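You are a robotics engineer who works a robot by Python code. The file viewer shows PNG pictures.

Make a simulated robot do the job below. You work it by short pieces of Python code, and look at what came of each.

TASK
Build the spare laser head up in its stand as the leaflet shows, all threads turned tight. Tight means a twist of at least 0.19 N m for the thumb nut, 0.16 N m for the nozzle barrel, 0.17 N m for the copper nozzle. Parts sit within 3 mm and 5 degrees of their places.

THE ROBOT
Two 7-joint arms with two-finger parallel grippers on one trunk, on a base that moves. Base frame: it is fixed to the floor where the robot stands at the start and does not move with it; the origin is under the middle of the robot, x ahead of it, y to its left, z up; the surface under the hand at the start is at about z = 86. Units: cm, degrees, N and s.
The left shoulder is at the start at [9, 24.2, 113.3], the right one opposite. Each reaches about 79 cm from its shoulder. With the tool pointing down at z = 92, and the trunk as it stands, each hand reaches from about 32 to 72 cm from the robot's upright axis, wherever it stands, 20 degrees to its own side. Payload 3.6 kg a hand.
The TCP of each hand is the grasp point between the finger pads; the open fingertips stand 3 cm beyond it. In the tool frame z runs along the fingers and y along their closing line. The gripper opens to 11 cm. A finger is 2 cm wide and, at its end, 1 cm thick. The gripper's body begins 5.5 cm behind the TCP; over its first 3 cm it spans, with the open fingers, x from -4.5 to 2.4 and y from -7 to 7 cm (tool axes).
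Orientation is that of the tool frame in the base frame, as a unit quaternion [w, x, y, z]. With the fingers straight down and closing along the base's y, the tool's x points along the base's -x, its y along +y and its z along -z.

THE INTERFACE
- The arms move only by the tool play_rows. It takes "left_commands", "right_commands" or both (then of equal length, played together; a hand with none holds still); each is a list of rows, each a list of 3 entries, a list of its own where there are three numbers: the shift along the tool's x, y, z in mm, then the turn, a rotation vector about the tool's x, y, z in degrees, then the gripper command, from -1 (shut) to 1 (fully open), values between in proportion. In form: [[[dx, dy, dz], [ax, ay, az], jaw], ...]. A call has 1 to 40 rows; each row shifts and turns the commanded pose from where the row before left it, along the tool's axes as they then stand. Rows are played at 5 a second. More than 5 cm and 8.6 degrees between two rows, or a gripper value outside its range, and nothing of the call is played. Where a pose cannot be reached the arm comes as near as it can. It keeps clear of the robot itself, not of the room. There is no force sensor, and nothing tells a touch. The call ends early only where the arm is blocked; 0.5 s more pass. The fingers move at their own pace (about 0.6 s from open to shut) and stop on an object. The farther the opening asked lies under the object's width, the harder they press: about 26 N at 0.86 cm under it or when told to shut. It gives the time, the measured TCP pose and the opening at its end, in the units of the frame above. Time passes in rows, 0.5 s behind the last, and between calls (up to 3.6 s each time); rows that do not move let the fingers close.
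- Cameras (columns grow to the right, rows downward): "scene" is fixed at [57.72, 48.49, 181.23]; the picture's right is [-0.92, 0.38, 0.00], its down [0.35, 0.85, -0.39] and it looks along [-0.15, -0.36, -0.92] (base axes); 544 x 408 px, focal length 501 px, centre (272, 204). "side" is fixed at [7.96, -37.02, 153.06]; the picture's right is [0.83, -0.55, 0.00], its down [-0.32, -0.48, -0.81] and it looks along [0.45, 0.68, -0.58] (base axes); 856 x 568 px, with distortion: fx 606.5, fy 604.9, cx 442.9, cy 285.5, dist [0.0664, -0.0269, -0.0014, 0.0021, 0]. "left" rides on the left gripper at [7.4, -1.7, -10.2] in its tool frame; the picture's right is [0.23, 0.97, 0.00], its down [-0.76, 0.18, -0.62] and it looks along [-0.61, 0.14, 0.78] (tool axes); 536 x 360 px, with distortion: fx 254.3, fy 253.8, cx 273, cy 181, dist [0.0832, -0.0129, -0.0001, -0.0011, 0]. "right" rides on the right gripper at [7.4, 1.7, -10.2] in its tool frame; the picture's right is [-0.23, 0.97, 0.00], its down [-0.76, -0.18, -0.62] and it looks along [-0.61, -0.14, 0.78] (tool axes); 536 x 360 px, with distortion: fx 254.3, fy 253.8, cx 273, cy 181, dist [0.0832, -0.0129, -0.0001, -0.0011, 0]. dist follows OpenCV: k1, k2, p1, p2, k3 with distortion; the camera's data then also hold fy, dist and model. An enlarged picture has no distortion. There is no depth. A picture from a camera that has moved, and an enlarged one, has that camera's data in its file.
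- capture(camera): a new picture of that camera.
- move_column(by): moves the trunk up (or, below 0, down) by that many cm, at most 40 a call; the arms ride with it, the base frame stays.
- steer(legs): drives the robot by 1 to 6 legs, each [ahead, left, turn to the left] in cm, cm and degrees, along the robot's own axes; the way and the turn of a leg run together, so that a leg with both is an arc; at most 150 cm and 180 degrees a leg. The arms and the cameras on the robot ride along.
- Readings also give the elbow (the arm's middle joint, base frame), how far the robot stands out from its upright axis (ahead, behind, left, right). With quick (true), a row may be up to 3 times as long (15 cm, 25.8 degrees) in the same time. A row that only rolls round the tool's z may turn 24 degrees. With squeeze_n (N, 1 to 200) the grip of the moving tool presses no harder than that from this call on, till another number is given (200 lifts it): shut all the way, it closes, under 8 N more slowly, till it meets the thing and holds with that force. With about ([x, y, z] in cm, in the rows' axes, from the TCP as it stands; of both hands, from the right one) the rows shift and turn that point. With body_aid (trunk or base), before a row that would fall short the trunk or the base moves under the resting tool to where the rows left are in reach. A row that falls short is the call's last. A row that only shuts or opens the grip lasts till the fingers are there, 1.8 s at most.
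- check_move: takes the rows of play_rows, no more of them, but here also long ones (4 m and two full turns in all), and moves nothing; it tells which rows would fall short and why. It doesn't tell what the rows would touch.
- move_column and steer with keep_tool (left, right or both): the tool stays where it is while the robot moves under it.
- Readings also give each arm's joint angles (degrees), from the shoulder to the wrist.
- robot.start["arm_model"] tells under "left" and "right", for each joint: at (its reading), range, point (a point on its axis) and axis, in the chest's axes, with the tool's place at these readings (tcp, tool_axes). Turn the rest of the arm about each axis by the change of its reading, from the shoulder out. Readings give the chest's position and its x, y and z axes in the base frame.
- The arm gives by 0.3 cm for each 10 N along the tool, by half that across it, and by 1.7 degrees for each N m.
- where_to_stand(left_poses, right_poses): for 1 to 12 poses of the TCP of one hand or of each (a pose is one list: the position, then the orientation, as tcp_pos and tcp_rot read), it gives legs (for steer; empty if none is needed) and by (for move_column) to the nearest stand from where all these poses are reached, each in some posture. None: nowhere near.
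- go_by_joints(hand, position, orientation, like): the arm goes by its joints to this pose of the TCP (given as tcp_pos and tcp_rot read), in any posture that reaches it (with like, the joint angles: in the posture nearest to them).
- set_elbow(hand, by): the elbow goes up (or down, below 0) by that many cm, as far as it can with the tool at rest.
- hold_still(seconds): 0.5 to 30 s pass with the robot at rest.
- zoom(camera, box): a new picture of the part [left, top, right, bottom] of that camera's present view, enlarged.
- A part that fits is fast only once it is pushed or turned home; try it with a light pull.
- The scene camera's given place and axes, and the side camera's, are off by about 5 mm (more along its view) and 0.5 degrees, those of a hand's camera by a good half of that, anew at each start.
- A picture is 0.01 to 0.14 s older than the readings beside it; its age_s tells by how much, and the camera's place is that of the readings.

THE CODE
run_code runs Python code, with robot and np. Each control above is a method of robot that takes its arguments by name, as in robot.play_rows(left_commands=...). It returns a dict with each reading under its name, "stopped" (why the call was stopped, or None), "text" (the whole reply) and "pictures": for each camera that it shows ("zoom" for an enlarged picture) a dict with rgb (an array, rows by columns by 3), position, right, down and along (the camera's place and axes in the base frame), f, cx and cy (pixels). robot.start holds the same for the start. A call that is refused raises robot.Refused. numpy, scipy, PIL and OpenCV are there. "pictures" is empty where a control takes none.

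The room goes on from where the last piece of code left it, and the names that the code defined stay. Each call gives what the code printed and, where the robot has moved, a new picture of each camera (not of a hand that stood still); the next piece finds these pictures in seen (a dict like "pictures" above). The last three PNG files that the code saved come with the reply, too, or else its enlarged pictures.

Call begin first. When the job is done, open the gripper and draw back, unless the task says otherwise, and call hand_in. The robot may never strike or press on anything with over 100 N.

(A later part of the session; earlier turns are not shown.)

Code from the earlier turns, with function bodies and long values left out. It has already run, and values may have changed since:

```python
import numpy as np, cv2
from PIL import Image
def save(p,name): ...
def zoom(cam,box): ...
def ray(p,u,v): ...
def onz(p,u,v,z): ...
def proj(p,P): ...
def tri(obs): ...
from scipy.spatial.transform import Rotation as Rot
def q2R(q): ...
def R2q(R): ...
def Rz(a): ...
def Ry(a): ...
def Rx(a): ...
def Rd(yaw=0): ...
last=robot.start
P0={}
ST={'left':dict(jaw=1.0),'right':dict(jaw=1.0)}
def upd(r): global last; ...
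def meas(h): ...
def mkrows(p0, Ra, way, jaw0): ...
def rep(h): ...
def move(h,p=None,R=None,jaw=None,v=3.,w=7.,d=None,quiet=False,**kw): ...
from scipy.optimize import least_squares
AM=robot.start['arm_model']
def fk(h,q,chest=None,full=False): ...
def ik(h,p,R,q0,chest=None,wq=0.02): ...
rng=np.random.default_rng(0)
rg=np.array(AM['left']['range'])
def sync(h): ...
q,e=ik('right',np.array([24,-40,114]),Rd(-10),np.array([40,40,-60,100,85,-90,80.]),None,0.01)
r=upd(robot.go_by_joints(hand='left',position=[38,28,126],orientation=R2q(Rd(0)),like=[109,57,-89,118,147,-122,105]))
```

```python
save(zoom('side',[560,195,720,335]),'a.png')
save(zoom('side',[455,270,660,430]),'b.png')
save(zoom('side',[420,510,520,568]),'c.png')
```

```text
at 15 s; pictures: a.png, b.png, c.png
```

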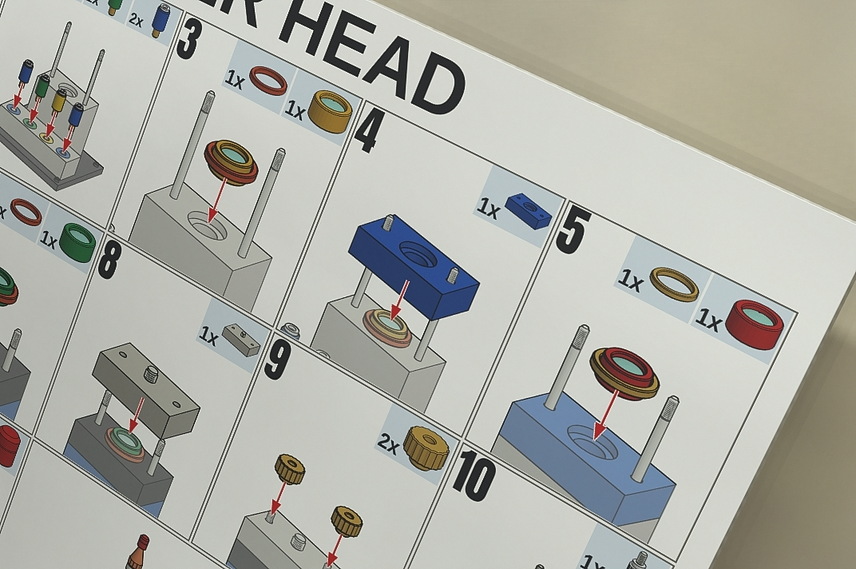

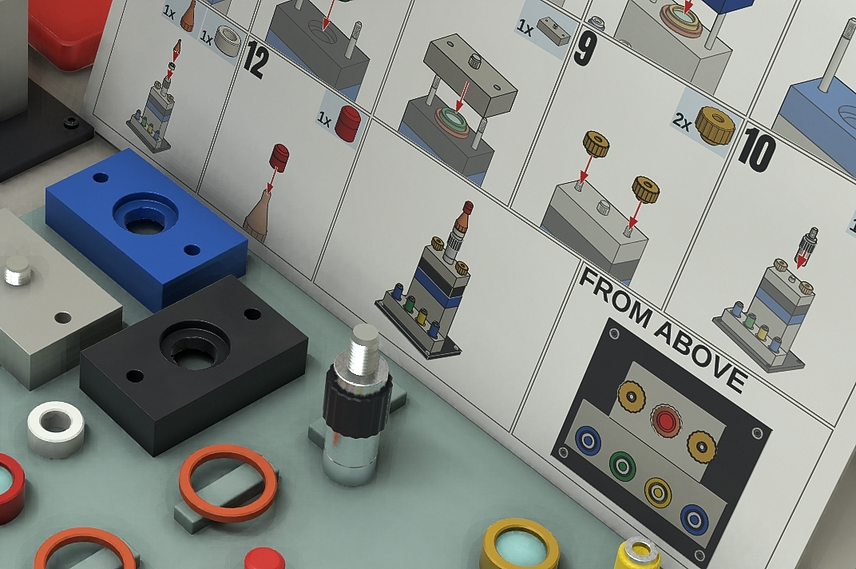

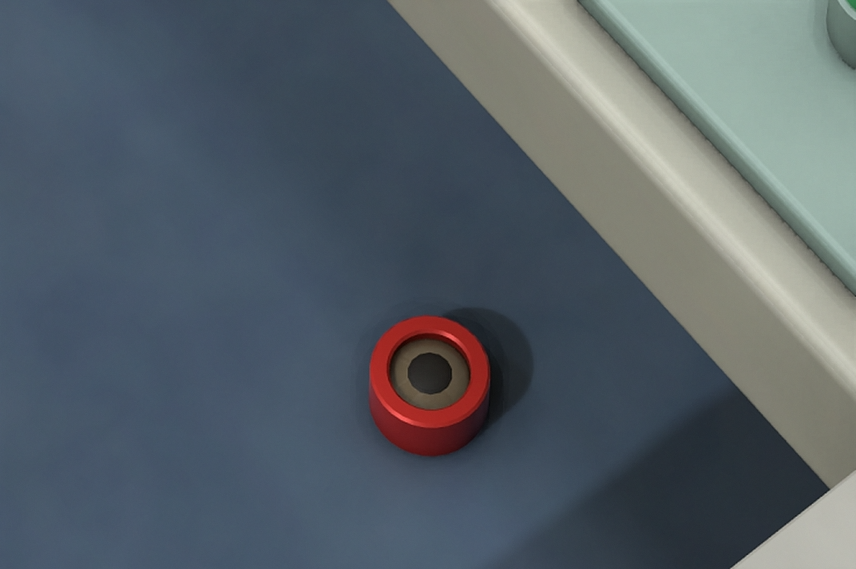

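```python
r=upd(robot.move_column(by=-5))
r=upd(robot.steer(legs=[[0,0,-18]]));print(r['text'])
for h in ST: sync(h)
for tgt in ([53,39,104],[53,39,118],[48,44,93],[41,-5,91],[58,-4,91],[41,24,90],[55,23,90]):
    q,e=ik('left',np.array(tgt),Rd(0),np.array([70,54,-70,82,101,-102,55.]),None,0.01);print(tgt,q.round(0),round(e,2))
r=move('left',[46,36,112],Rd(0))
```

```text
time_s: 17.6
left_tcp_pos: [44.87, 15.08, 120.92]
left_tcp_rot: [-0.003, 0.156, 0.988, 0.001]
left_opening: 11.0
left_joint angles: [120.2, 61.9, -98.5, 118.9, 148.7, -120.0, 97.8]
left_elbow: [34.48, 41.71, 135.78]
right_tcp_pos: [10.7, -45.36, 109.0]
right_tcp_rot: [-0.001, 0.238, 0.971, -0.001]
right_opening: 10.99
right_joint angles: [15.4, 126.3, -34.1, 142.3, 115.7, -59.5, 59.9]
right_elbow: [-11.78, -49.0, 145.54]
trunk travel left (down, up): [-40.0, 36.3]
robot x, y, heading: [0.26, 0.01, -17.9]
stands out: [43.6, 29.7, 57.1, 57.9]
chest position: [2.5, -0.76, 128.61]
chest axes: [[0.9501, -0.3033, -0.0734], [0.3041, 0.9526, -0.0003], [0.07, -0.022, 0.9973]]
[53, 39, 104] [ 67.  85. -71.  94. 118. -99.  58.] 0.0
[53, 39, 118] [  87.   83.  -66.   93.  141. -135.   78.] 0.02
[48, 44, 93] [ 56.  89. -83.  93. 107. -70.  41.] 0.01
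[41, -5, 91] [  63.   24.  -85.   98.   93. -104.  124.] 0.01
[58, -4, 91] [ 69.  15. -77.  54.  96. -97.  86.] 0.01
[41, 24, 90] [ 50.  75. -80. 120.  85. -80.  90.] 0.01
[55, 23, 90] [ 57.  58. -73.  87.  97. -88.  72.] 0.0
left p [ 45.86  36.13 112.01] err(mm) [-1.4  1.3  0.1] rot [ 0.34 -0.11  0.  ] open 11.0 J [110.7, 95.2, -100.3, 115.4, 131.2, -118.6, 78.1] stop None
at 20 s; pictures: scene, right, left, side
```

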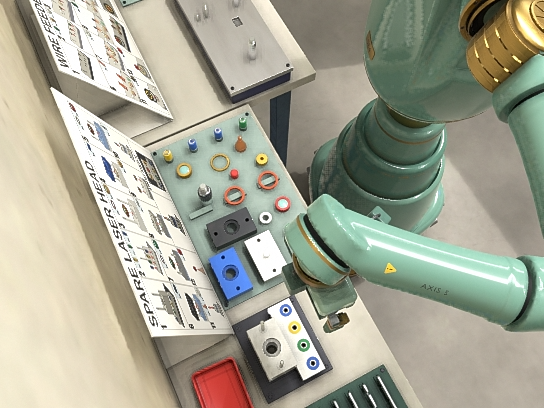

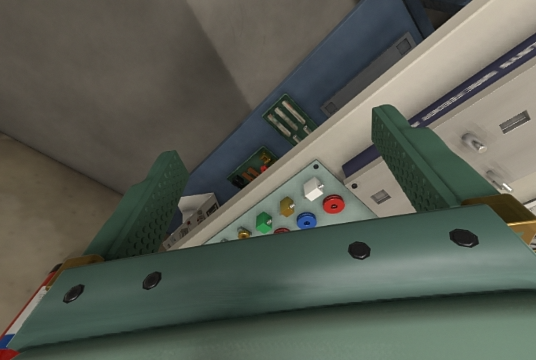

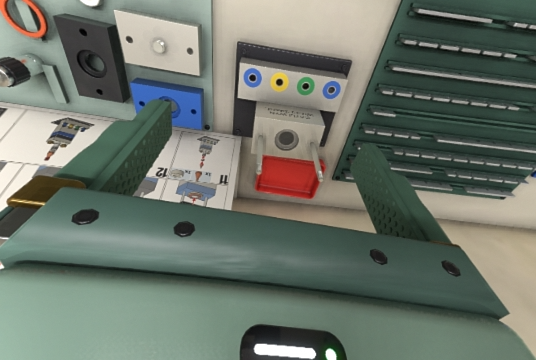

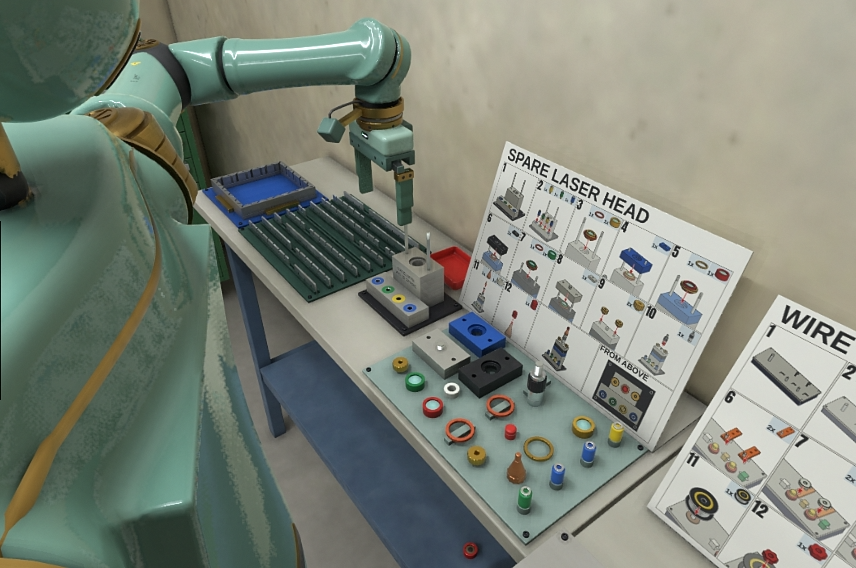

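```python
for i in range(3): move('left')
r=upd(robot.hold_still(seconds=1));rep('left')
move('left',d=[0.1,0,0]);move('left',d=[0.1,0,0]);move('left',d=[0,-0.1,0]);move('left',d=[0,0,-2]);move('left',d=[0,0,2])
c=robot.capture(camera='left');print(c['text'],c.keys())
p=c['pictures']['left'];print({k:v for k,v in p.items() if k!='rgb'})
z=zoom('left',[225,35,365,185]);print({k:v for k,v in z.items() if k!='rgb'});save(z,'a.png')
```

```text
left p [ 45.86  36.12 112.02] err(mm) [-1.4  1.2  0.2] rot [ 0.34 -0.11  0.  ] open 11.0 J [110.7, 95.1, -100.3, 115.4, 131.1, -118.6, 78.1] stop None
left p [ 45.86  36.13 112.02] err(mm) [-1.4  1.3  0.2] rot [ 0.34 -0.11  0.  ] open 11.0 J [110.7, 95.1, -100.3, 115.4, 131.1, -118.6, 78.1] stop None
left p [ 45.86  36.12 112.02] err(mm) [-1.4  1.2  0.2] rot [ 0.34 -0.11  0.  ] open 11.0 J [110.7, 95.1, -100.3, 115.4, 131.2, -118.6, 78.1] stop None
left p [ 45.86  36.12 112.02] err(mm) [-1.4  1.2  0.2] rot [ 0.34 -0.11  0.  ] open 11.0 J [110.7, 95.1, -100.3, 115.4, 131.2, -118.6, 78.1] stop None
left p [ 45.9   36.09 112.04] err(mm) [-2.   0.9  0.4] rot [ 0.34 -0.11  0.  ] open 11.0 J [110.6, 94.9, -100.4, 115.2, 131.0, -118.4, 78.0] stop None
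left p [ 45.92  36.15 112.02] err(mm) [-2.8  1.5  0.2] rot [ 0.34 -0.11  0.  ] open 11.0 J [110.6, 94.9, -100.4, 115.0, 130.9, -118.3, 77.7] stop None
left p [ 46.08  35.93 111.96] err(mm) [-1.2  0.3 -0.4] rot [ 0.34 -0.11  0.  ] open 11.0 J [110.5, 94.6, -100.4, 115.0, 130.9, -118.1, 78.0] stop None
left p [ 46.06  36.02 110.09] err(mm) [-1.4  1.2  0.9] rot [ 0.34 -0.11  0.  ] open 11.0 J [108.5, 94.6, -102.3, 115.0, 126.6, -113.0, 75.1] stop None
left p [ 46.02  35.89 112.09] err(mm) [-1.8 -0.1  0.9] rot [ 0.34 -0.11  0.  ] open 11.0 J [109.3, 94.7, -99.2, 115.3, 130.8, -117.9, 78.0] stop None
taken dict_keys(['stopped', 'text', 'taken', 'pictures'])
{'position': array([ 38.44,  34.15, 122.43]), 'right': array([-0.23,  0.97,  0.  ]), 'down': array([0.76, 0.17, 0.63]), 'along': array([ 0.61,  0.14, -0.78]), 'f': 254.3, 'cx': 273.0, 'cy': 181.0, 'fy': 253.8, 'dist': array([ 0.08, -0.01, -0.  , -0.  ,  0.  ]), 'model': 'radial', 'age_s': 0.119}
{'position': array([ 38.44,  34.15, 122.43]), 'right': array([-0.23,  0.97,  0.  ]), 'down': array([0.76, 0.17, 0.63]), 'along': array([ 0.61,  0.14, -0.78]), 'f': 619.4, 'cx': 215.2, 'cy': 347.5, 'age_s': 0.119}
at 25 s; pictures: scene, side, a.png
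```

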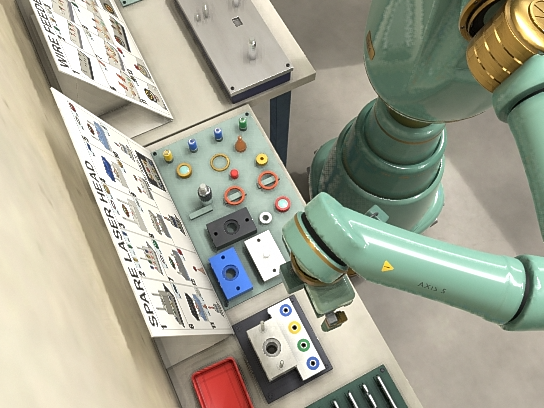

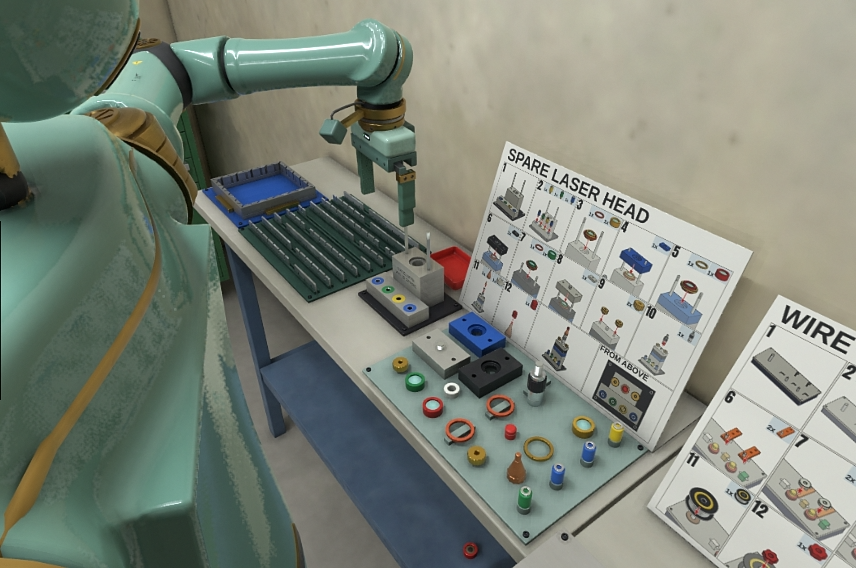

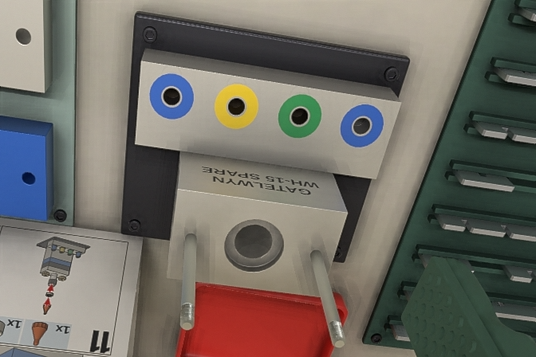

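```python
from scipy.ndimage import map_coordinates, gaussian_filter, gaussian_filter1d
from PIL import ImageDraw
ST['left']['p']+=np.array([-.16,.08,.04]); ST['left']['R']=Rx(0.34)@Ry(-0.11)@ST['left']['R']
CAL={c:np.zeros(6) for c in ('left','right','side','scene')}
SIZE={'left':(536,360),'right':(536,360),'side':(856,568),'scene':(544,408)}
def camR(p): 
    M=np.stack([p['right'],p['down'],p['along']],1); U,_,V=np.linalg.svd(M); return U@V
def corr(p,cam,cal=None):
    c=CAL[cam] if cal is None else cal
    raw=p.get('raw',None) or (np.array(p['position'],float),camR(p))
    o,R=raw; R2=R@Rot.from_rotvec(c[3:],degrees=True).as_matrix()
    q=dict(p);q['raw']=raw;q['position']=o+R@c[:3];q['right'],q['down'],q['along']=R2.T;q['cam']=cam
    return q
def cap(cam): return corr(robot.capture(camera=cam)['pictures'][cam],cam)
def look(cam,X,half=2.0,base=None,maxz=6.0):
    b=base or cap(cam); X=np.array(X,float); W,H=SIZE[cam]
    u,v=proj(b,X); dep=(X-b['position'])@b['along']
    hh=max(half/dep*b['f'],H/2/maxz); hh=min(hh,H/2); hw=hh*W/H
    u=np.clip(u,hw,W-hw);v=np.clip(v,hh,H-hh)
    return corr(zoom(cam,[u-hw,v-hh,u+hw,v+hh]),cam)
def samp(p,P,sig=0.7):
    uv=proj(p,P); im=p['rgb'].astype(float)
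    if sig: im=gaussian_filter(im,(sig,sig,0))
    return np.stack([map_coordinates(im[...,k],[uv[...,1],uv[...,0]],order=1,mode='nearest') for k in range(3)],-1)
def fitc(p,C,r,tol=0.25,ang=None,it=3,fixr=False,B=None,sign=0,chan=None):
    C=np.array(C,float); B=np.eye(3) if B is None else B
    th=np.radians(np.arange(0,360,3.) if ang is None else np.array(ang,float))
    for k in range(it):
        t=tol/(1.6**k); rr=r+np.linspace(-t,t,61)
        D=np.outer(np.cos(th),B[:,0])+np.outer(np.sin(th),B[:,1])
        I=samp(p,C+D[:,None,:]*rr[None,:,None])
        if chan is None: G=np.linalg.norm(gaussian_filter1d(I,1.5,axis=1,order=1),axis=2)
        else: G=sign*gaussian_filter1d(I@np.array(chan,float),1.5,axis=1,order=1)
        j=G[:,1:-1].argmax(1)+1;ii=np.arange(len(th))
        a,b,c=G[ii,j-1],G[ii,j],G[ii,j+1]; dj=np.clip(0.5*(a-c)/(a-2*b+c-1e-9),-1,1)
        re=rr[j]+dj*(rr[1]-rr[0]);E=np.stack([re*np.cos(th),re*np.sin(th)],1)
        f=lambda x:np.linalg.norm(E-x[:2],axis=1)-(r if fixr else x[2])
        s=least_squares(f,[0,0,r],loss='cauchy',f_scale=0.015)
        C=C+B[:,:2]@s.x[:2]; r=r if fixr else s.x[2]
    return C,r,float(np.mean(np.abs(s.fun)<0.025))
def draw(p,circs=(),pts=(),lines=(),scale=1):
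    im=Image.fromarray(p['rgb'])
    if scale!=1: im=im.resize((int(im.width*scale),int(im.height*scale)),Image.BICUBIC)
    d=ImageDraw.Draw(im);th=np.linspace(0,2*np.pi,73)
    T=lambda P:(proj(p,P)+.5)*scale-.5
    for C,r in circs:
        for u,v in T(np.array(C)+r*np.stack([np.cos(th),np.sin(th),0*th],1)): d.point((round(u),round(v)),fill=(255,0,255))
    for P in pts:
        u,v=T(np.array(P,float)); d.line((u-4,v,u+4,v),fill=(255,0,0)); d.line((u,v-4,u,v+4),fill=(255,0,0))
    for A,B_ in lines: d.line(tuple(T(np.array(A,float)))+tuple(T(np.array(B_,float))),fill=(0,255,255))
    return np.array(im)
def tile(ims,nc=2):
    h=max(i.shape[0] for i in ims);w=max(i.shape[1] for i in ims);nr=-(-len(ims)//nc)
    o=np.zeros((h*nr,w*nc,3),np.uint8)
    for k,i in enumerate(ims): o[k//nc*h:k//nc*h+i.shape[0],k%nc*w:k%nc*w+i.shape[1]]=i
    return o
def colorblob(p,col,near):
    hsv=cv2.cvtColor(p['rgb'],cv2.COLOR_RGB2HSV).astype(int)
    h0={'B':110,'G':68,'Y':25}[col]
    m=((abs(hsv[...,0]-h0)<12)&(hsv[...,1]>100)&(hsv[...,2]>70)).astype(np.uint8)
    cs,_=cv2.findContours(m,cv2.RETR_EXTERNAL,cv2.CHAIN_APPROX_NONE)
    best=None
    for c in cs:
        if cv2.contourArea(c)<150: continue
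        e=cv2.fitEllipse(c);d=np.linalg.norm(np.array(e[0])-near)
        if best is None or d<best[0]: best=(d,e[0])
    return best[1]
PORT=['portB1','portG','portY','portB2']
def ports(cam,P):
    b=cap(cam);out={};ims=[]
    for k in PORT:
        z=look(cam,P[k],2.2,b)
        try:
            u,v=colorblob(z,k[4],proj(z,P[k]))
            C,r,qual=fitc(z,onz(z,u,v,P[k][2]),1.15,0.25)
        except Exception as ex: print(k,'fail',ex);continue
        out[k]=(z,proj(z,C),C,r,qual);ims.append(draw(z,[(C,r)],[C]))
    return out,ims
o,ims=ports('left',P0)
for k in o: print(k,o[k][2],round(o[k][3],3),o[k][4])
save(tile(ims),'a.png')
```

```text
portB1 [47.48 44.11 90.47] 1.098 1.0
portG [47.74 40.85 90.45] 1.099 1.0
portY [47.99 37.57 90.49] 1.099 1.0
portB2 [48.23 34.3  90.53] 1.099 1.0
at 25 s; pictures: a.png
```

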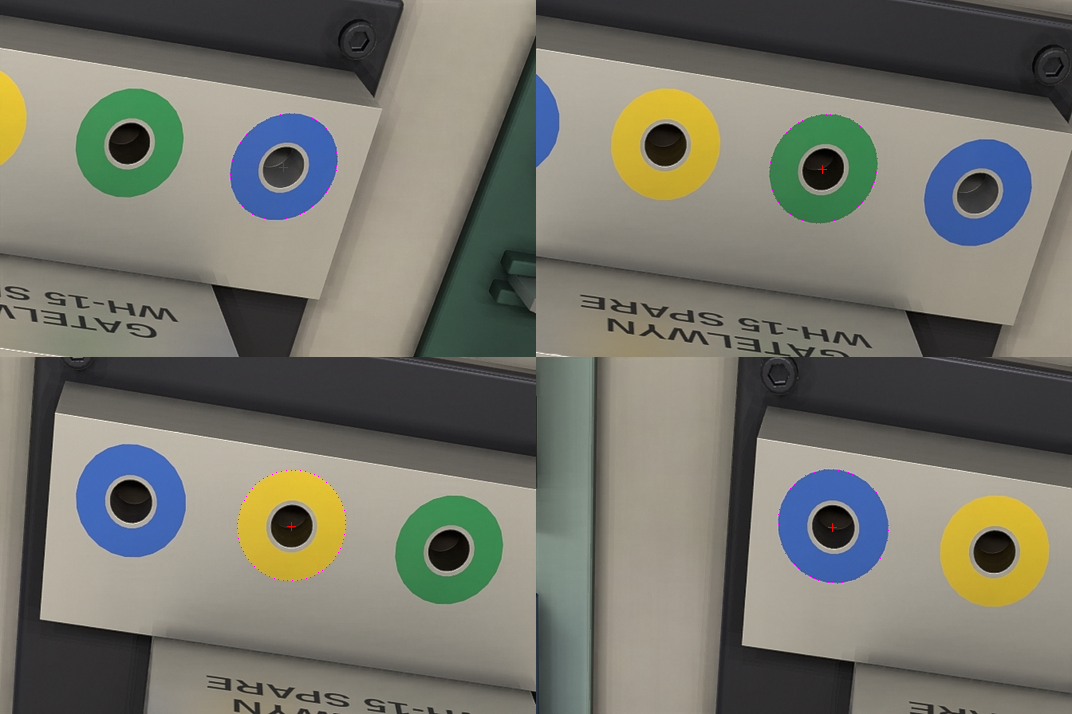

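```python
Pe={k:o[k][2] for k in PORT}
ctr=np.mean([Pe[k] for k in PORT],0)
OBS=[]
def record(h='left'):
    o,ims=ports(h,Pe)
    OBS.append(dict(o=o,cmd=(ST[h]['p'].copy(),ST[h]['R'].copy()),meas=meas(h)))
    print('   ',[(round(o[k][3],3),round(o[k][4],2)) for k in o])
record()
specs=[(0,0,0,(-1,0,19)),(45,0,0,(-2,0,19)),(85,0,0,(-3,0,19)),(30,20,0,(-2,0,22)),(0,0,22,(-2,0,22)),(0,-22,0,(-2,0,22)),(-45,0,0,(-2,0,19)),(-90,0,0,(-3,0,19)),(-125,0,0,(-2,0,21)),(-60,0,20,(-2,0,22)),(-20,20,0,(-2,0,22)),(0,0,-12,(-2,0,24)),(0,0,0,(-12,0,19)),(0,0,0,(-7,0,9))]
for yaw,tx,ty,T in specs:
    R=Rd(yaw)@Rx(tx)@Ry(ty);p=ctr-R@np.array(T)
    q,e=ik('left',p,R,np.array(last['left_joint angles']),None,0.01)
    print((yaw,tx,ty),p,q.round(0),round(e,2))
```

```text
[(np.float64(1.098), 1.0), (np.float64(1.1), 1.0), (np.float64(1.099), 1.0), (np.float64(1.099), 1.0)]
(0, 0, 0) [ 46.86  39.21 109.49] [ 108.   96. -103.  110.  126. -112.   68.] 0.0
(45, 0, 0) [ 46.45  37.79 109.49] [ 106.   96. -101.  112.  125. -111.  115.] 0.01
(85, 0, 0) [ 47.6   36.22 109.49] [ 106.   92. -101.  111.  125. -110.  157.] 0.01
(30, 20, 0) [ 42.37  44.72 111.16] [ 115.  116. -101.  109.  133. -106.   75.] 0.0
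(0, 0, 22) [ 54.25  39.21 111.63] [ 106.   70. -106.   69.  155. -138.   70.] 0.02
(0, -22, 0) [ 45.86  30.97 110.88] [ 111.   78. -109.  122.  130. -134.  109.] 0.01
(-45, 0, 0) [ 46.45  40.62 109.49] [ 112.   98. -105.  109.  126. -113.   21.] 0.01
(-90, 0, 0) [ 47.86  42.21 109.49] [ 114.   97. -107.  104.  125. -113.  -28.] 0.02
(-125, 0, 0) [ 49.01  40.85 111.49] [ 113.   94. -104.  103.  129. -117.  -59.] 0.02
(-60, 0, 20) [ 50.68  34.32 111.84] [ 104.   75. -100.  101.  140. -139.   36.] 0.01
(-20, 20, 0) [ 48.56  46.96 111.16] [ 110.   94. -104.   79.  149. -121.   26.] 0.01
(0, 0, -12) [ 40.92  39.21 113.55] [ 114.  113.  -97.  129.  124. -116.   72.] 0.0
(0, 0, 0) [ 35.86  39.21 109.49] [ 109.  116. -100.  132.  128. -119.   74.] 0.0
(0, 0, 0) [40.86 39.21 99.49] [ 105.  105. -119.  119.  105.  -91.   61.] 0.01
at 25 s; pictures: 059_zoom.png, 060_zoom.png, 061_zoom.png
```

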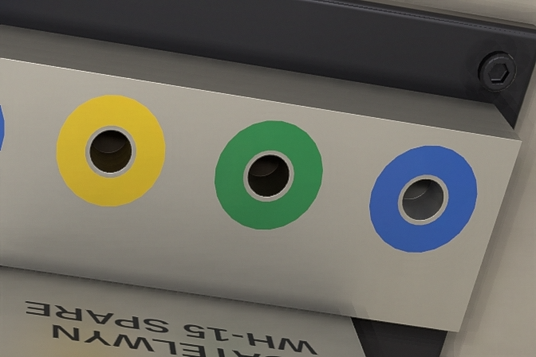

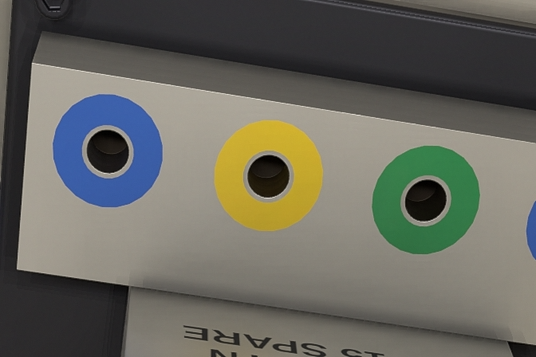

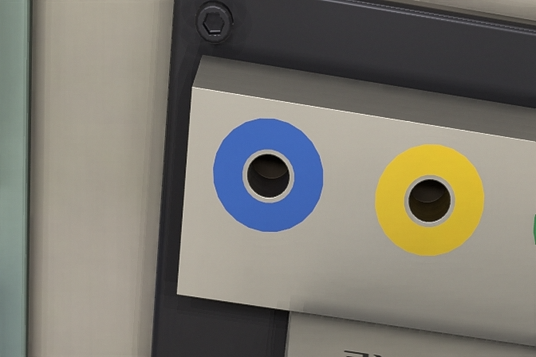

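```python
specs[4]=(0,0,15,(-2,0,22))
for yaw,tx,ty,T in specs:
    R=Rd(yaw)@Rx(tx)@Ry(ty);p=ctr-R@np.array(T)
    r=move('left',p,R)
    if np.linalg.norm(meas('left')[0]-p)>1: print(r['text']);break
    move('left',quiet=True)
    record()
save(cap('left'),'a.png')
```

```text
left p [ 46.75  39.14 109.57] err(mm) [-1.11 -0.68  0.84] rot [-0.23  0.11 -0.11] open 11.0 J [107.1, 96.5, -101.5, 110.0, 125.8, -111.9, 67.8] stop None
    [(np.float64(1.093), 1.0), (np.float64(1.094), 1.0), (np.float64(1.092), 1.0), (np.float64(1.092), 1.0)]
left p [ 46.61  37.59 109.44] err(mm) [ 1.63 -2.04 -0.46] rot [0.11 0.04 0.03] open 11.0 J [102.1, 95.8, -96.5, 112.5, 126.1, -111.6, 115.8] stop None
    [(np.float64(1.093), 1.0), (np.float64(1.094), 1.0), (np.float64(1.093), 1.0), (np.float64(1.092), 1.0)]
left p [ 47.54  36.2  109.52] err(mm) [-0.6  -0.19  0.34] rot [-0.17 -0.15  0.22] open 11.0 J [97.8, 92.7, -92.6, 111.6, 125.9, -110.3, 157.5] stop None
    [(np.float64(1.091), 1.0), (np.float64(1.092), 1.0), (np.float64(1.089), 1.0), (np.float64(1.089), 1.0)]
left p [ 42.45  44.55 111.23] err(mm) [ 0.83 -1.74  0.7 ] rot [-0.43 -0.28 -0.2 ] open 11.0 J [112.0, 116.2, -97.6, 108.8, 134.0, -105.1, 74.4] stop None
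    [(np.float64(1.101), 1.0), (np.float64(1.103), 1.0), (np.float64(1.101), 1.0), (np.float64(1.102), 1.0)]
left p [ 51.56  39.17 112.18] err(mm) [-0.64 -0.38 -0.74] rot [-0.07  0.06  0.36] open 11.0 J [103.7, 79.5, -97.5, 84.9, 147.5, -134.1, 74.0] stop None
    [(np.float64(1.095), 1.0), (np.float64(1.097), 1.0), (np.float64(1.096), 1.0), (np.float64(1.096), 1.0)]
left p [ 45.91  31.05 111.01] err(mm) [0.49 0.84 1.26] rot [-0.32 -0.34 -0.07] open 11.0 J [104.3, 79.0, -100.8, 122.4, 131.5, -136.4, 110.7] stop None
    [(np.float64(1.084), 1.0), (np.float64(1.085), 1.0), (np.float64(1.085), 1.0), (np.float64(1.084), 1.0)]
left p [ 46.47  40.43 109.65] err(mm) [ 0.23 -1.92  1.64] rot [-0.47  0.07 -0.28] open 11.0 J [101.4, 98.4, -95.1, 109.4, 126.7, -112.1, 20.2] stop None
    [(np.float64(1.09), 1.0), (np.float64(1.092), 1.0), (np.float64(1.09), 1.0), (np.float64(1.091), 1.0)]
left p [ 48.03  42.11 109.46] err(mm) [ 1.69 -0.98 -0.26] rot [-0.24  0.08 -0.16] open 11.0 J [100.5, 96.7, -94.7, 103.9, 126.4, -111.8, -28.8] stop None
    [(np.float64(1.087), 1.0), (np.float64(1.088), 1.0), (np.float64(1.086), 1.0), (np.float64(1.086), 1.0)]
left p [ 49.1   40.77 111.53] err(mm) [ 0.91 -0.76  0.44] rot [-0.41  0.04  0.03] open 11.0 J [100.7, 93.9, -91.5, 102.7, 129.9, -116.3, -59.6] stop None
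    [(np.float64(1.095), 1.0), (np.float64(1.097), 1.0), (np.float64(1.095), 1.0), (np.float64(1.092), 1.0)]
left p [ 50.78  34.21 111.82] err(mm) [ 0.96 -1.09 -0.24] rot [-0.11  0.01 -0.04] open 11.0 J [105.7, 74.7, -101.7, 100.6, 139.7, -138.2, 35.0] stop None
    [(np.float64(1.094), 1.0), (np.float64(1.095), 1.0), (np.float64(1.093), 1.0), (np.float64(1.094), 1.0)]
left p [ 48.58  46.77 111.17] err(mm) [ 0.24 -1.92  0.1 ] rot [-0.63 -0.23  0.17] open 11.0 J [102.6, 94.2, -96.9, 78.6, 149.5, -119.7, 24.4] stop None
    [(np.float64(1.091), 1.0), (np.float64(1.092), 1.0), (np.float64(1.09), 1.0), (np.float64(1.09), 1.0)]
left p [ 40.91  39.18 113.49] err(mm) [-0.05 -0.28 -0.56] rot [-0.71 -0.06  0.16] open 11.0 J [103.1, 112.9, -88.0, 129.3, 122.7, -109.3, 69.2] stop None
    [(np.float64(1.094), 1.0), (np.float64(1.095), 1.0), (np.float64(1.095), 1.0), (np.float64(1.096), 1.0)]
left p [ 35.89  39.09 109.44] err(mm) [ 0.29 -1.18 -0.46] rot [-0.23 -0.23  0.46] open 11.0 J [97.8, 115.8, -91.7, 132.3, 126.6, -112.1, 71.1] stop None
    [(np.float64(1.085), 1.0), (np.float64(1.089), 1.0), (np.float64(1.087), 1.0), (np.float64(1.088), 1.0)]
left p [41.   38.94 99.36] err(mm) [ 1.39 -2.68 -1.26] rot [-0.23  0.11  0.34] open 11.0 J [97.5, 103.6, -112.1, 119.4, 105.7, -87.8, 61.0] stop None
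    [(np.float64(1.064), 1.0), (np.float64(1.067), 1.0), (np.float64(1.065), 1.0), (np.float64(1.066), 1.0)]
at 53 s; pictures: scene, left, side, a.png
```

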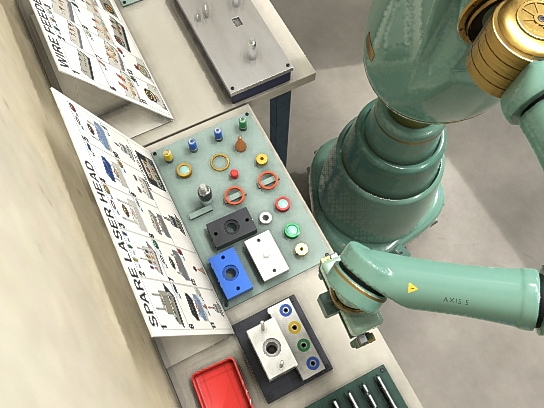

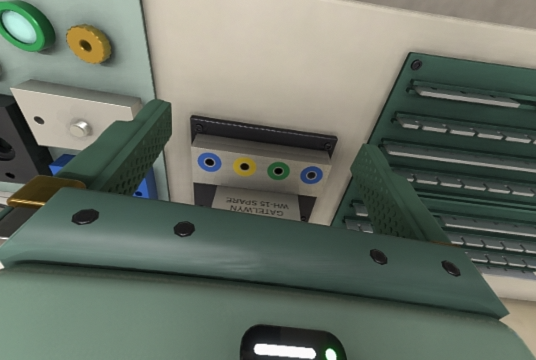

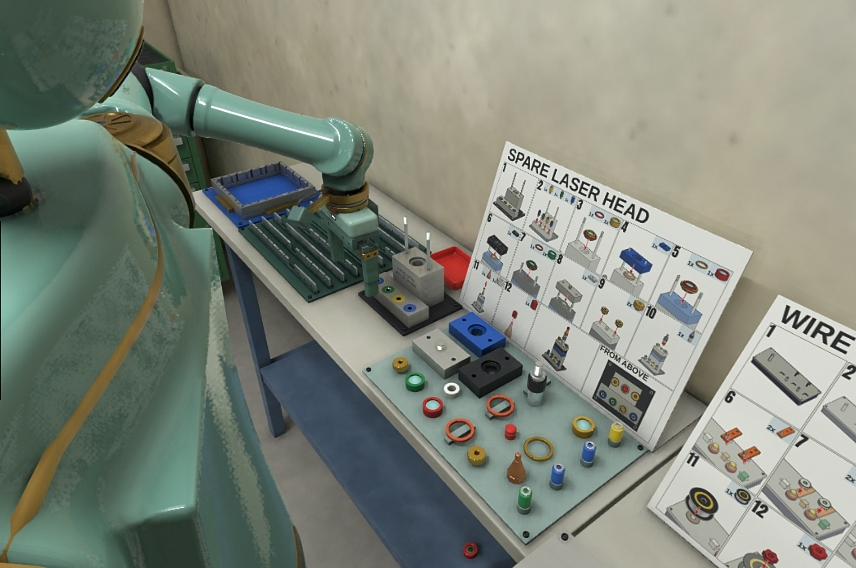

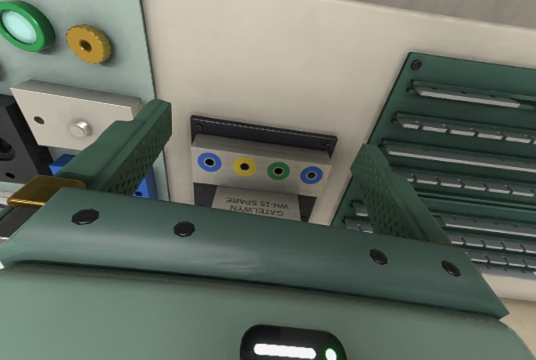

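```python
# nominal mount from readings
Ms=[];ts=[]
for ob in OBS:
    z=ob['o']['portG'][0];o_,Rc=z['raw'];p,R=ob['meas']
    Ms.append(R.T@Rc);ts.append(R.T@(o_-p))
Mn=Rot.from_matrix(np.array(Ms)).mean().as_matrix();tn=np.mean(ts,0)
np.set_printoptions(precision=3,suppress=True,linewidth=150)
print(Mn.T,tn,np.std(ts,0))
def fitG(pairs):
    c=np.mean([a[0] for a,b in pairs],0)
    def f(x):
        G=Rot.from_rotvec(x[3:],degrees=True).as_matrix()
        return np.concatenate([np.r_[(G@(a[0]-c)+c+x[:3]-b[0])/0.07,Rot.from_matrix(G@a[1]@b[1].T).as_rotvec(degrees=True)/0.2] for a,b in pairs])
    s=least_squares(f,np.zeros(6),loss='soft_l1',f_scale=2);G=Rot.from_rotvec(s.x[3:],degrees=True).as_matrix()
    return (lambda p,R:(G@(p-c)+c+s.x[:3],G@R)),s.x,s.fun.reshape(-1,6).std(0)*np.array([.7,.7,.7,.2,.2,.2])
g,x,sd=fitG([(ob['cmd'],ob['meas']) for ob in OBS]);print(x,sd)
def BA(mode):
    def f(x):
        M=Mn@Rot.from_rotvec(x[3:6],degrees=True).as_matrix();t=tn+x[:3];res=[]
        for ob in OBS:
            p,R=g(*ob['cmd']) if mode=='cmd' else ob['meas']
            Rc=R@M;o_=p+R@t
            for i,k in enumerate(PORT):
                z,uv=ob['o'][k][:2];X=Rc.T@(x[6+3*i:9+3*i]-o_)
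                res+= [10*(X[0]-(uv[0]-z['cx'])/z['f']*X[2]),10*(X[1]-(uv[1]-z['cy'])/z['f']*X[2])]
        return np.array(res)
    s=least_squares(f,np.r_[np.zeros(6),np.concatenate([Pe[k] for k in PORT])])
    print(mode,s.x[:6],'rms mm',s.fun.std());print(s.x[6:].reshape(4,3))
    print(s.fun.reshape(-1,4,2).mean(1).T)
    print('sd',np.sqrt(np.diag(np.linalg.inv(s.jac.T@s.jac)))[:9]*s.fun.std()*2)
    return s.x
xa=BA('meas');xb=BA('cmd')
```

```text
[[ 0.227  0.974 -0.   ]
 [-0.762  0.177 -0.623]
 [-0.607  0.141  0.782]] [  7.389  -1.721 -10.289] [0.096 0.1   0.093]
[ 0.026 -0.095  0.012 -0.267 -0.035  0.107] [0.834 0.566 0.6   0.188 0.142 0.167]
meas [-0.294  0.09  -0.335  0.502  0.225  0.679] rms mm 0.6004635611139995
[[47.944 44.768 89.435]
 [48.174 41.381 89.44 ]
 [48.405 37.998 89.441]
 [48.637 34.618 89.441]]
[[-0.244 -0.446  1.582 -0.748 -0.974  0.084  0.225 -0.502 -0.896 -0.105  0.238  0.329  1.228 -0.274  0.502]
 [-0.648  0.518  0.04  -1.235  0.005  0.911 -0.098  0.001  0.231  0.039 -0.049  0.065 -0.041  0.023  0.239]]
sd [0.219 0.203 0.158 0.352 0.388 0.256 0.053 0.047 0.116]
cmd [ 0.036 -0.025 -0.362 -0.065  0.38   0.605] rms mm 0.5351779069820097
[[47.947 44.822 89.391]
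 [48.191 41.415 89.375]
 [48.435 38.01  89.358]
 [48.679 34.604 89.343]]
[[ 0.543  0.18   0.237  0.313 -0.332  0.639  0.279 -0.942  0.229  0.011  0.356  0.081 -1.046 -0.299 -0.249]
 [-0.977 -0.862  0.278  0.172  0.382  0.608  0.372  0.71  -0.093 -0.354 -0.368  1.069 -0.726 -0.028 -0.183]]
sd [0.195 0.182 0.141 0.313 0.344 0.226 0.047 0.042 0.103]
at 53 s; pictures: none, as the robot has not moved
```

```python
ST['left']['p'],ST['left']['R']=g(ST['left']['p'],ST['left']['R'])
def jw(cm): return float(np.clip(cm/11*2-1,-1,1))
FING={}
for w_ in (6,2,0):
    move('left',jaw=jw(w_));move('left',quiet=True)
    FING[w_]=(zoom('left',[190,95,340,195]),last['left_opening'])
save(tile([FING[w][0]['rgb'] for w in FING]+[cap('left')['rgb']]),'a.png')
p,R=meas('left')
save(look('side',p+[0,0,0],5),'b.png')
```

```text
left p [40.91 38.98 99.44] err(mm) [ 0.166 -0.748 -0.554] rot [-0.192 -0.08   0.237] open 5.98 J [97.6, 103.8, -111.9, 119.6, 105.7, -88.0, 61.0] stop None
left p [40.93 38.97 99.4 ] err(mm) [ 0.366 -0.848 -0.954] rot [-0.192  0.035  0.237] open 1.98 J [97.6, 103.7, -111.9, 119.5, 105.7, -87.9, 61.0] stop None
left p [40.85 39.01 99.48] err(mm) [-0.434 -0.448 -0.154] rot [-0.192  0.035  0.122] open 0.0 J [97.6, 103.9, -111.8, 119.7, 105.8, -88.1, 61.0] stop None
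at 56 s; pictures: scene, left, side, a.png, b.png
```

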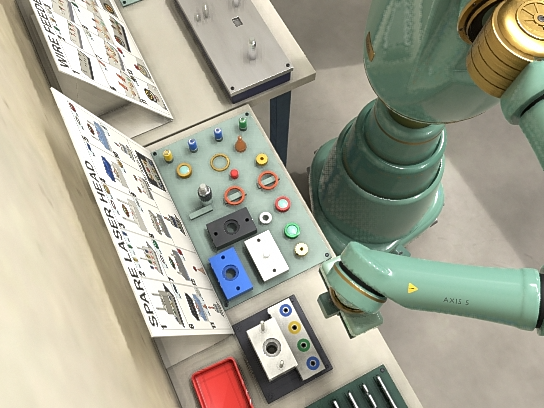

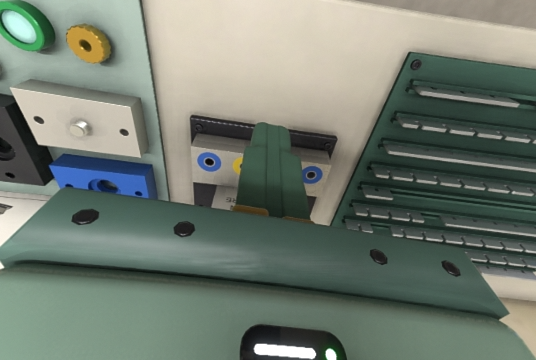

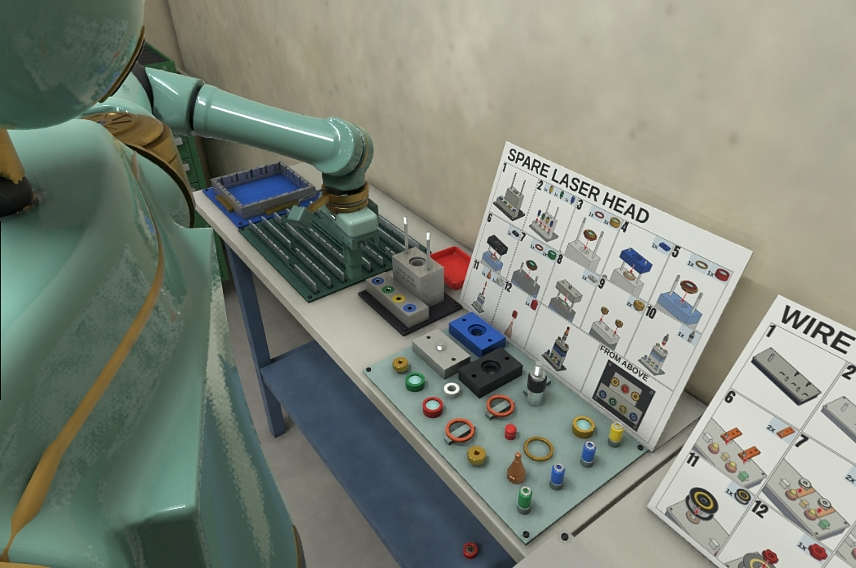

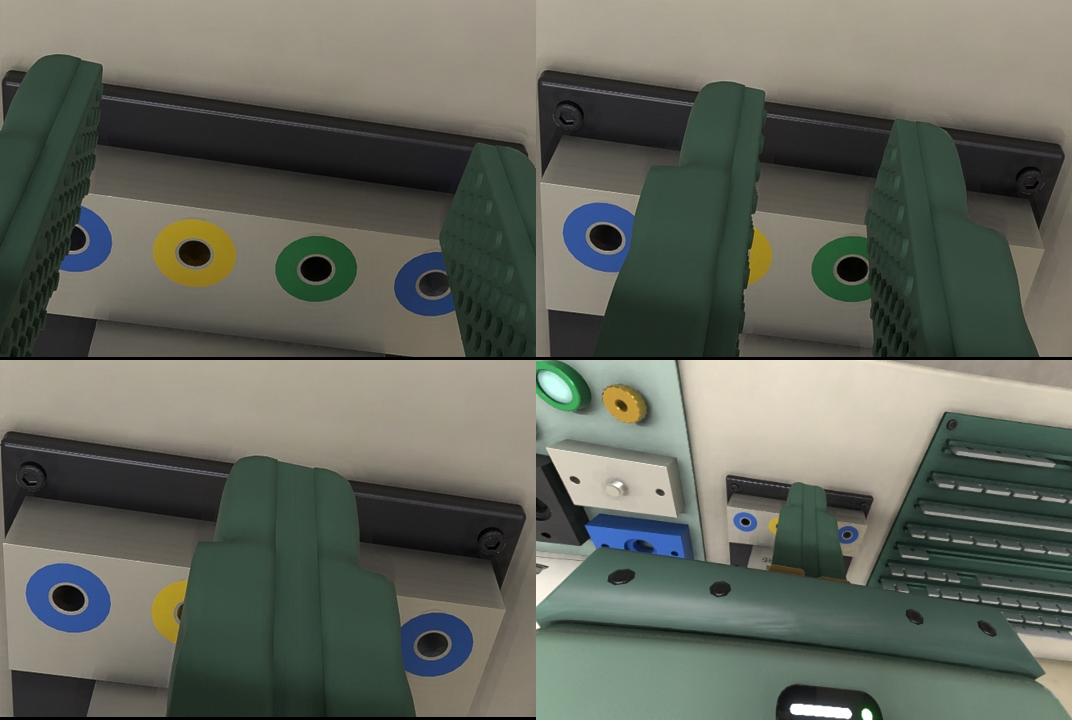

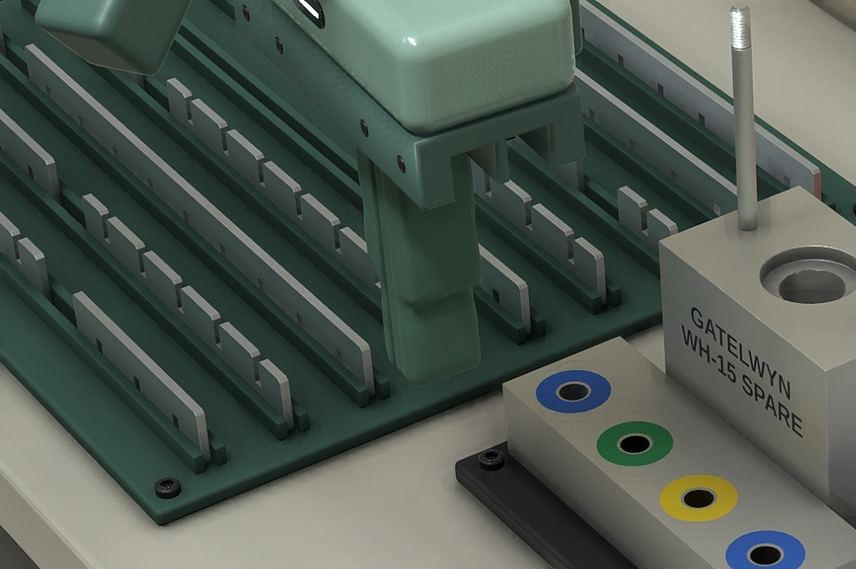

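```python
RV=lambda v:Rot.from_rotvec(v,degrees=True).as_matrix()
fo=[(FING[6][0],(102,65),(1,-2.99,3)),(FING[6][0],(478,143),(1,2.99,3)),(FING[2][0],(228,91),(1,-.99,3)),(FING[2][0],(358,120),(1,.99,3))]
def BA2(usef,sc=(0.04,0.12)):
    n=len(OBS)
    def f(x):
        M=Mn@RV(x[3:6]);t=tn+x[:3];res=[]
        # ports: centre xyz, heading, pitch
        Pk=[x[6:9]+(i-1.5)*x[10]*np.array([np.sin(np.radians(x[9])),-np.cos(np.radians(x[9])),0]) for i in range(4)]
        for j,ob in enumerate(OBS):
            e=x[14+6*j:20+6*j];pc,Rc_=g(*ob['cmd']);p=pc+e[:3];R=RV(e[3:])@Rc_
            res+=list(e[:3]/sc[0])+list(e[3:]/sc[1])
            res+=list((p-ob['meas'][0])/0.055)+list(Rot.from_matrix(R@ob['meas'][1].T).as_rotvec(degrees=True)/0.13)
            Rc=R@M;o_=p+R@t
            for i,k in enumerate(PORT):
                z,uv=ob['o'][k][:2];X=Rc.T@(Pk[i]-o_)
                res+=[(X[0]/X[2]*z['f']+z['cx']-uv[0])/0.3,(X[1]/X[2]*z['f']+z['cy']-uv[1])/0.3]
        res+=list(x[:3]/0.25)+list(x[3:6]/0.35)
        if usef:
            for z,uv,P in fo:
                X=M.T@(np.array(P)+[x[11],0,x[12]]-t);res+=[(X[0]/X[2]*z['f']+z['cx']-uv[0])/1.5,(X[1]/X[2]*z['f']+z['cy']-uv[1])/1.5]
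        res+=[x[11]/0.1,x[12]/0.1,x[13]]
        return np.array(res)
    x0=np.r_[np.zeros(6),48.3,39.7,89.4,4,3.4,0,0,0,np.zeros(6*n)]
    s=least_squares(f,x0);sd=np.sqrt(np.diag(np.linalg.inv(s.jac.T@s.jac)))
    print(s.x[:13],'\n',sd[:13],'cost',2*s.cost,len(s.fun)-len(x0));F=s.fun[:20*n].reshape(n,20);print(np.sqrt((F**2).mean(0)))
    if usef: print(s.fun[-11:-3]*1.5)
    return s.x
x1=BA2(False);x2=BA2(True)
def toolpic(z,x):
    M=Mn@RV(x[3:6]);q=dict(z);q['position']=tn+x[:3];q['right'],q['down'],q['along']=M.T;return q
ims=[]
for x in (x1,x2):
  for w_ in (6,2):
    z=toolpic(FING[w_][0],x);h=FING[w_][1]/2
    L=[]
    for s_ in (-1,1): L+=[((1,s_*h,3),(-1,s_*h,3)),((1,s_*h,3),(1,s_*h,-2)),((-1,s_*h,3),(-1,s_*h,-2)),((1,s_*h,3),(1,s_*(h+1),3))]
    ims.append(draw(z,lines=L,scale=1.5))
save(tile(ims),'a.png')
```

```text
[ 0.039  0.177 -0.238 -0.025  0.047  0.478 48.297 39.705 89.354  4.016  3.402 -0.    -0.   ] 
 [0.049 0.057 0.096 0.083 0.134 0.152 0.017 0.016 0.059 0.187 0.008 0.1   0.1  ] cost 134.42419793162063 205
[0.857 0.785 0.788 0.918 0.794 0.983 1.106 0.722 0.756 0.836 0.637 0.57  0.332 0.254 0.207 0.2   0.173 0.177 0.419 0.299]
[-0.009  0.263 -0.035 -0.001 -0.07   0.479 48.297 39.712 89.281  3.966  3.387  0.108 -0.195] 
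 [0.047 0.026 0.076 0.079 0.091 0.131 0.016 0.015 0.055 0.154 0.007 0.039 0.074] cost 162.05006796639987 213
[0.904 0.835 0.776 0.897 0.872 0.958 1.134 0.698 0.827 0.876 0.686 0.597 0.331 0.261 0.185 0.21  0.192 0.161 0.425 0.314]
[ 0.506  1.013 -1.648 -0.475  4.473  1.612 -1.84  -2.074]
at 56 s; pictures: a.png
```

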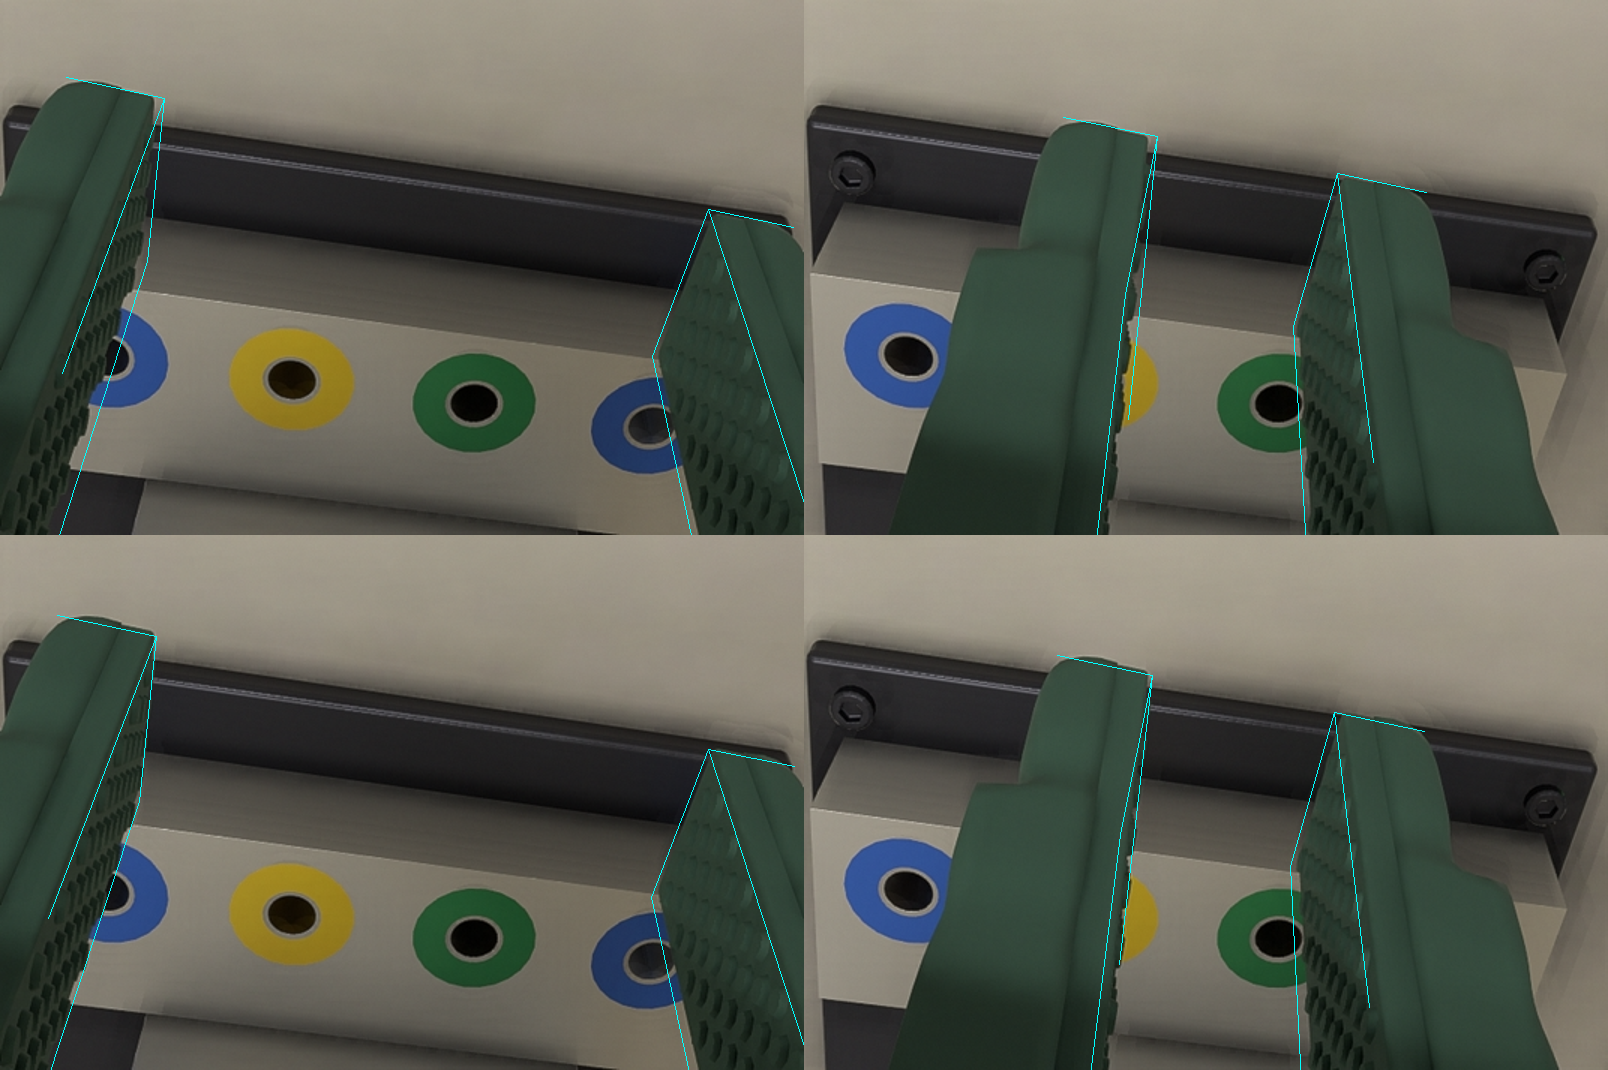

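```python
MOUNT={'left':(Mn@RV(x1[3:6]),tn+np.array([x1[0],0.2,x1[2]]))}
HD=4.016; ex=Rz(HD)[:,0]; ey=Rz(HD)[:,1]; ez=np.array([0,0,1.])
PC=np.array([48.297,39.705,89.354])
W={k:PC+(1.5-i)*3.4*ey for i,k in enumerate(PORT)}
def pose(h,w=0.4):
    s=ST[h];p,R=meas(h)
    dp=p-s['p'];dr=Rot.from_matrix(R@s['R'].T).as_rotvec(degrees=True)
    if np.linalg.norm(dp)>0.3 or np.linalg.norm(dr)>0.9: w=1
    return s['p']+w*dp,RV(w*dr)@s['R']
def place(p,tp,tR):
    M,t=MOUNT[p['cam']];q=dict(p);q['position']=tp+tR@t;q['right'],q['down'],q['along']=(tR@M).T;q['tool']=(tp.copy(),tR.copy());return q
_corr0=corr
def corr(p,cam,cal=None):
    if cam in MOUNT:
        q=dict(p);q['cam']=cam;return place(q,*pose(cam))
    return _corr0(p,cam,cal)
def tf(p): return place(p,np.zeros(3),np.eye(3))
LOG=[(g(*ob['cmd']),ob['meas']) for ob in OBS]
def logpose(h='left'): LOG.append(((ST[h]['p'].copy(),ST[h]['R'].copy()),meas(h)))
def locate(obs_pts,h='left',sp=0.04,sr=0.1):
    # obs_pts: list of (pic,uv,Xworld); refine the tool pose
    p0,Ra=pose(h)
    def f(x):
        res=list(x[:3]/sp)+list(x[3:]/sr)
        for z,uv,X in obs_pts: res+=list((proj(place(z,p0+x[:3],RV(x[3:])@Ra),X)-uv)/0.5)
        return np.array(res)
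    s=least_squares(f,np.zeros(6));return p0+s.x[:3],RV(s.x[3:])@Ra,s
def locports(h='left'):
    o,_=ports(h,W);return locate([(o[k][0],o[k][1],W[k]) for k in o if o[k][4]>0.8],h)
move('left',d=[0,0,9],jaw=1,quiet=True)
VS=[]
for yaw,p in [(4,(53,40,108)),(70,(52,38,108)),(-70,(52,42,108)),(4,(45,40,106))]:
    move('left',p,Rd(yaw));move('left',quiet=True);logpose()
    tp,tR,s=locports();print('  loc',s.x,np.abs(s.fun[6:]).max())
    VS.append({k:place(look('left',X,hf),tp,tR) for k,X,hf in [('pocket',(53.7,40.1,94.03),2.2),('L',(53.47,43.4,97.5),3.2),('R',(53.93,36.8,97.5),3.2)]})
save(tile([v[k]['rgb'] for v in VS for k in ('pocket','L','R')],3),'a.png')
```

```text
left p [ 52.8   40.18 108.22] err(mm) [-2.   1.8  2.2] rot [-0.344 -0.012  0.013] open 11.02 J [95.1, 86.7, -93.7, 94.0, 123.6, -105.6, 62.4] stop None
  loc [ 0.038 -0.072 -0.01  -0.153 -0.085  0.015] 0.2968307269266006
left p [ 51.97  38.02 108.09] err(mm) [-0.3  0.2  0.9] rot [-0.225  0.122  0.209] open 11.02 J [93.0, 86.8, -91.7, 98.8, 123.0, -105.5, 133.2] stop None
  loc [ 0.002 -0.044 -0.01  -0.087 -0.007  0.123] 0.5581176973827269
left p [ 52.07  41.94 108.08] err(mm) [ 0.7 -0.6  0.8] rot [-0.31   0.357  0.044] open 11.02 J [84.3, 89.0, -82.9, 93.6, 123.6, -105.9, -14.3] stop None
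  loc [-0.023 -0.042  0.007 -0.084  0.051  0.023] 0.21358405892783594
left p [ 44.95  40.05 106.02] err(mm) [-0.5  0.5  0.2] rot [ 0.008 -0.229 -0.101] open 11.02 J [75.8, 99.8, -81.1, 112.9, 118.3, -95.9, 63.9] stop None
  loc [ 0.048 -0.105  0.008 -0.184 -0.089 -0.064] 0.26325901313998656
at 69 s; pictures: scene, left, side, a.png
```

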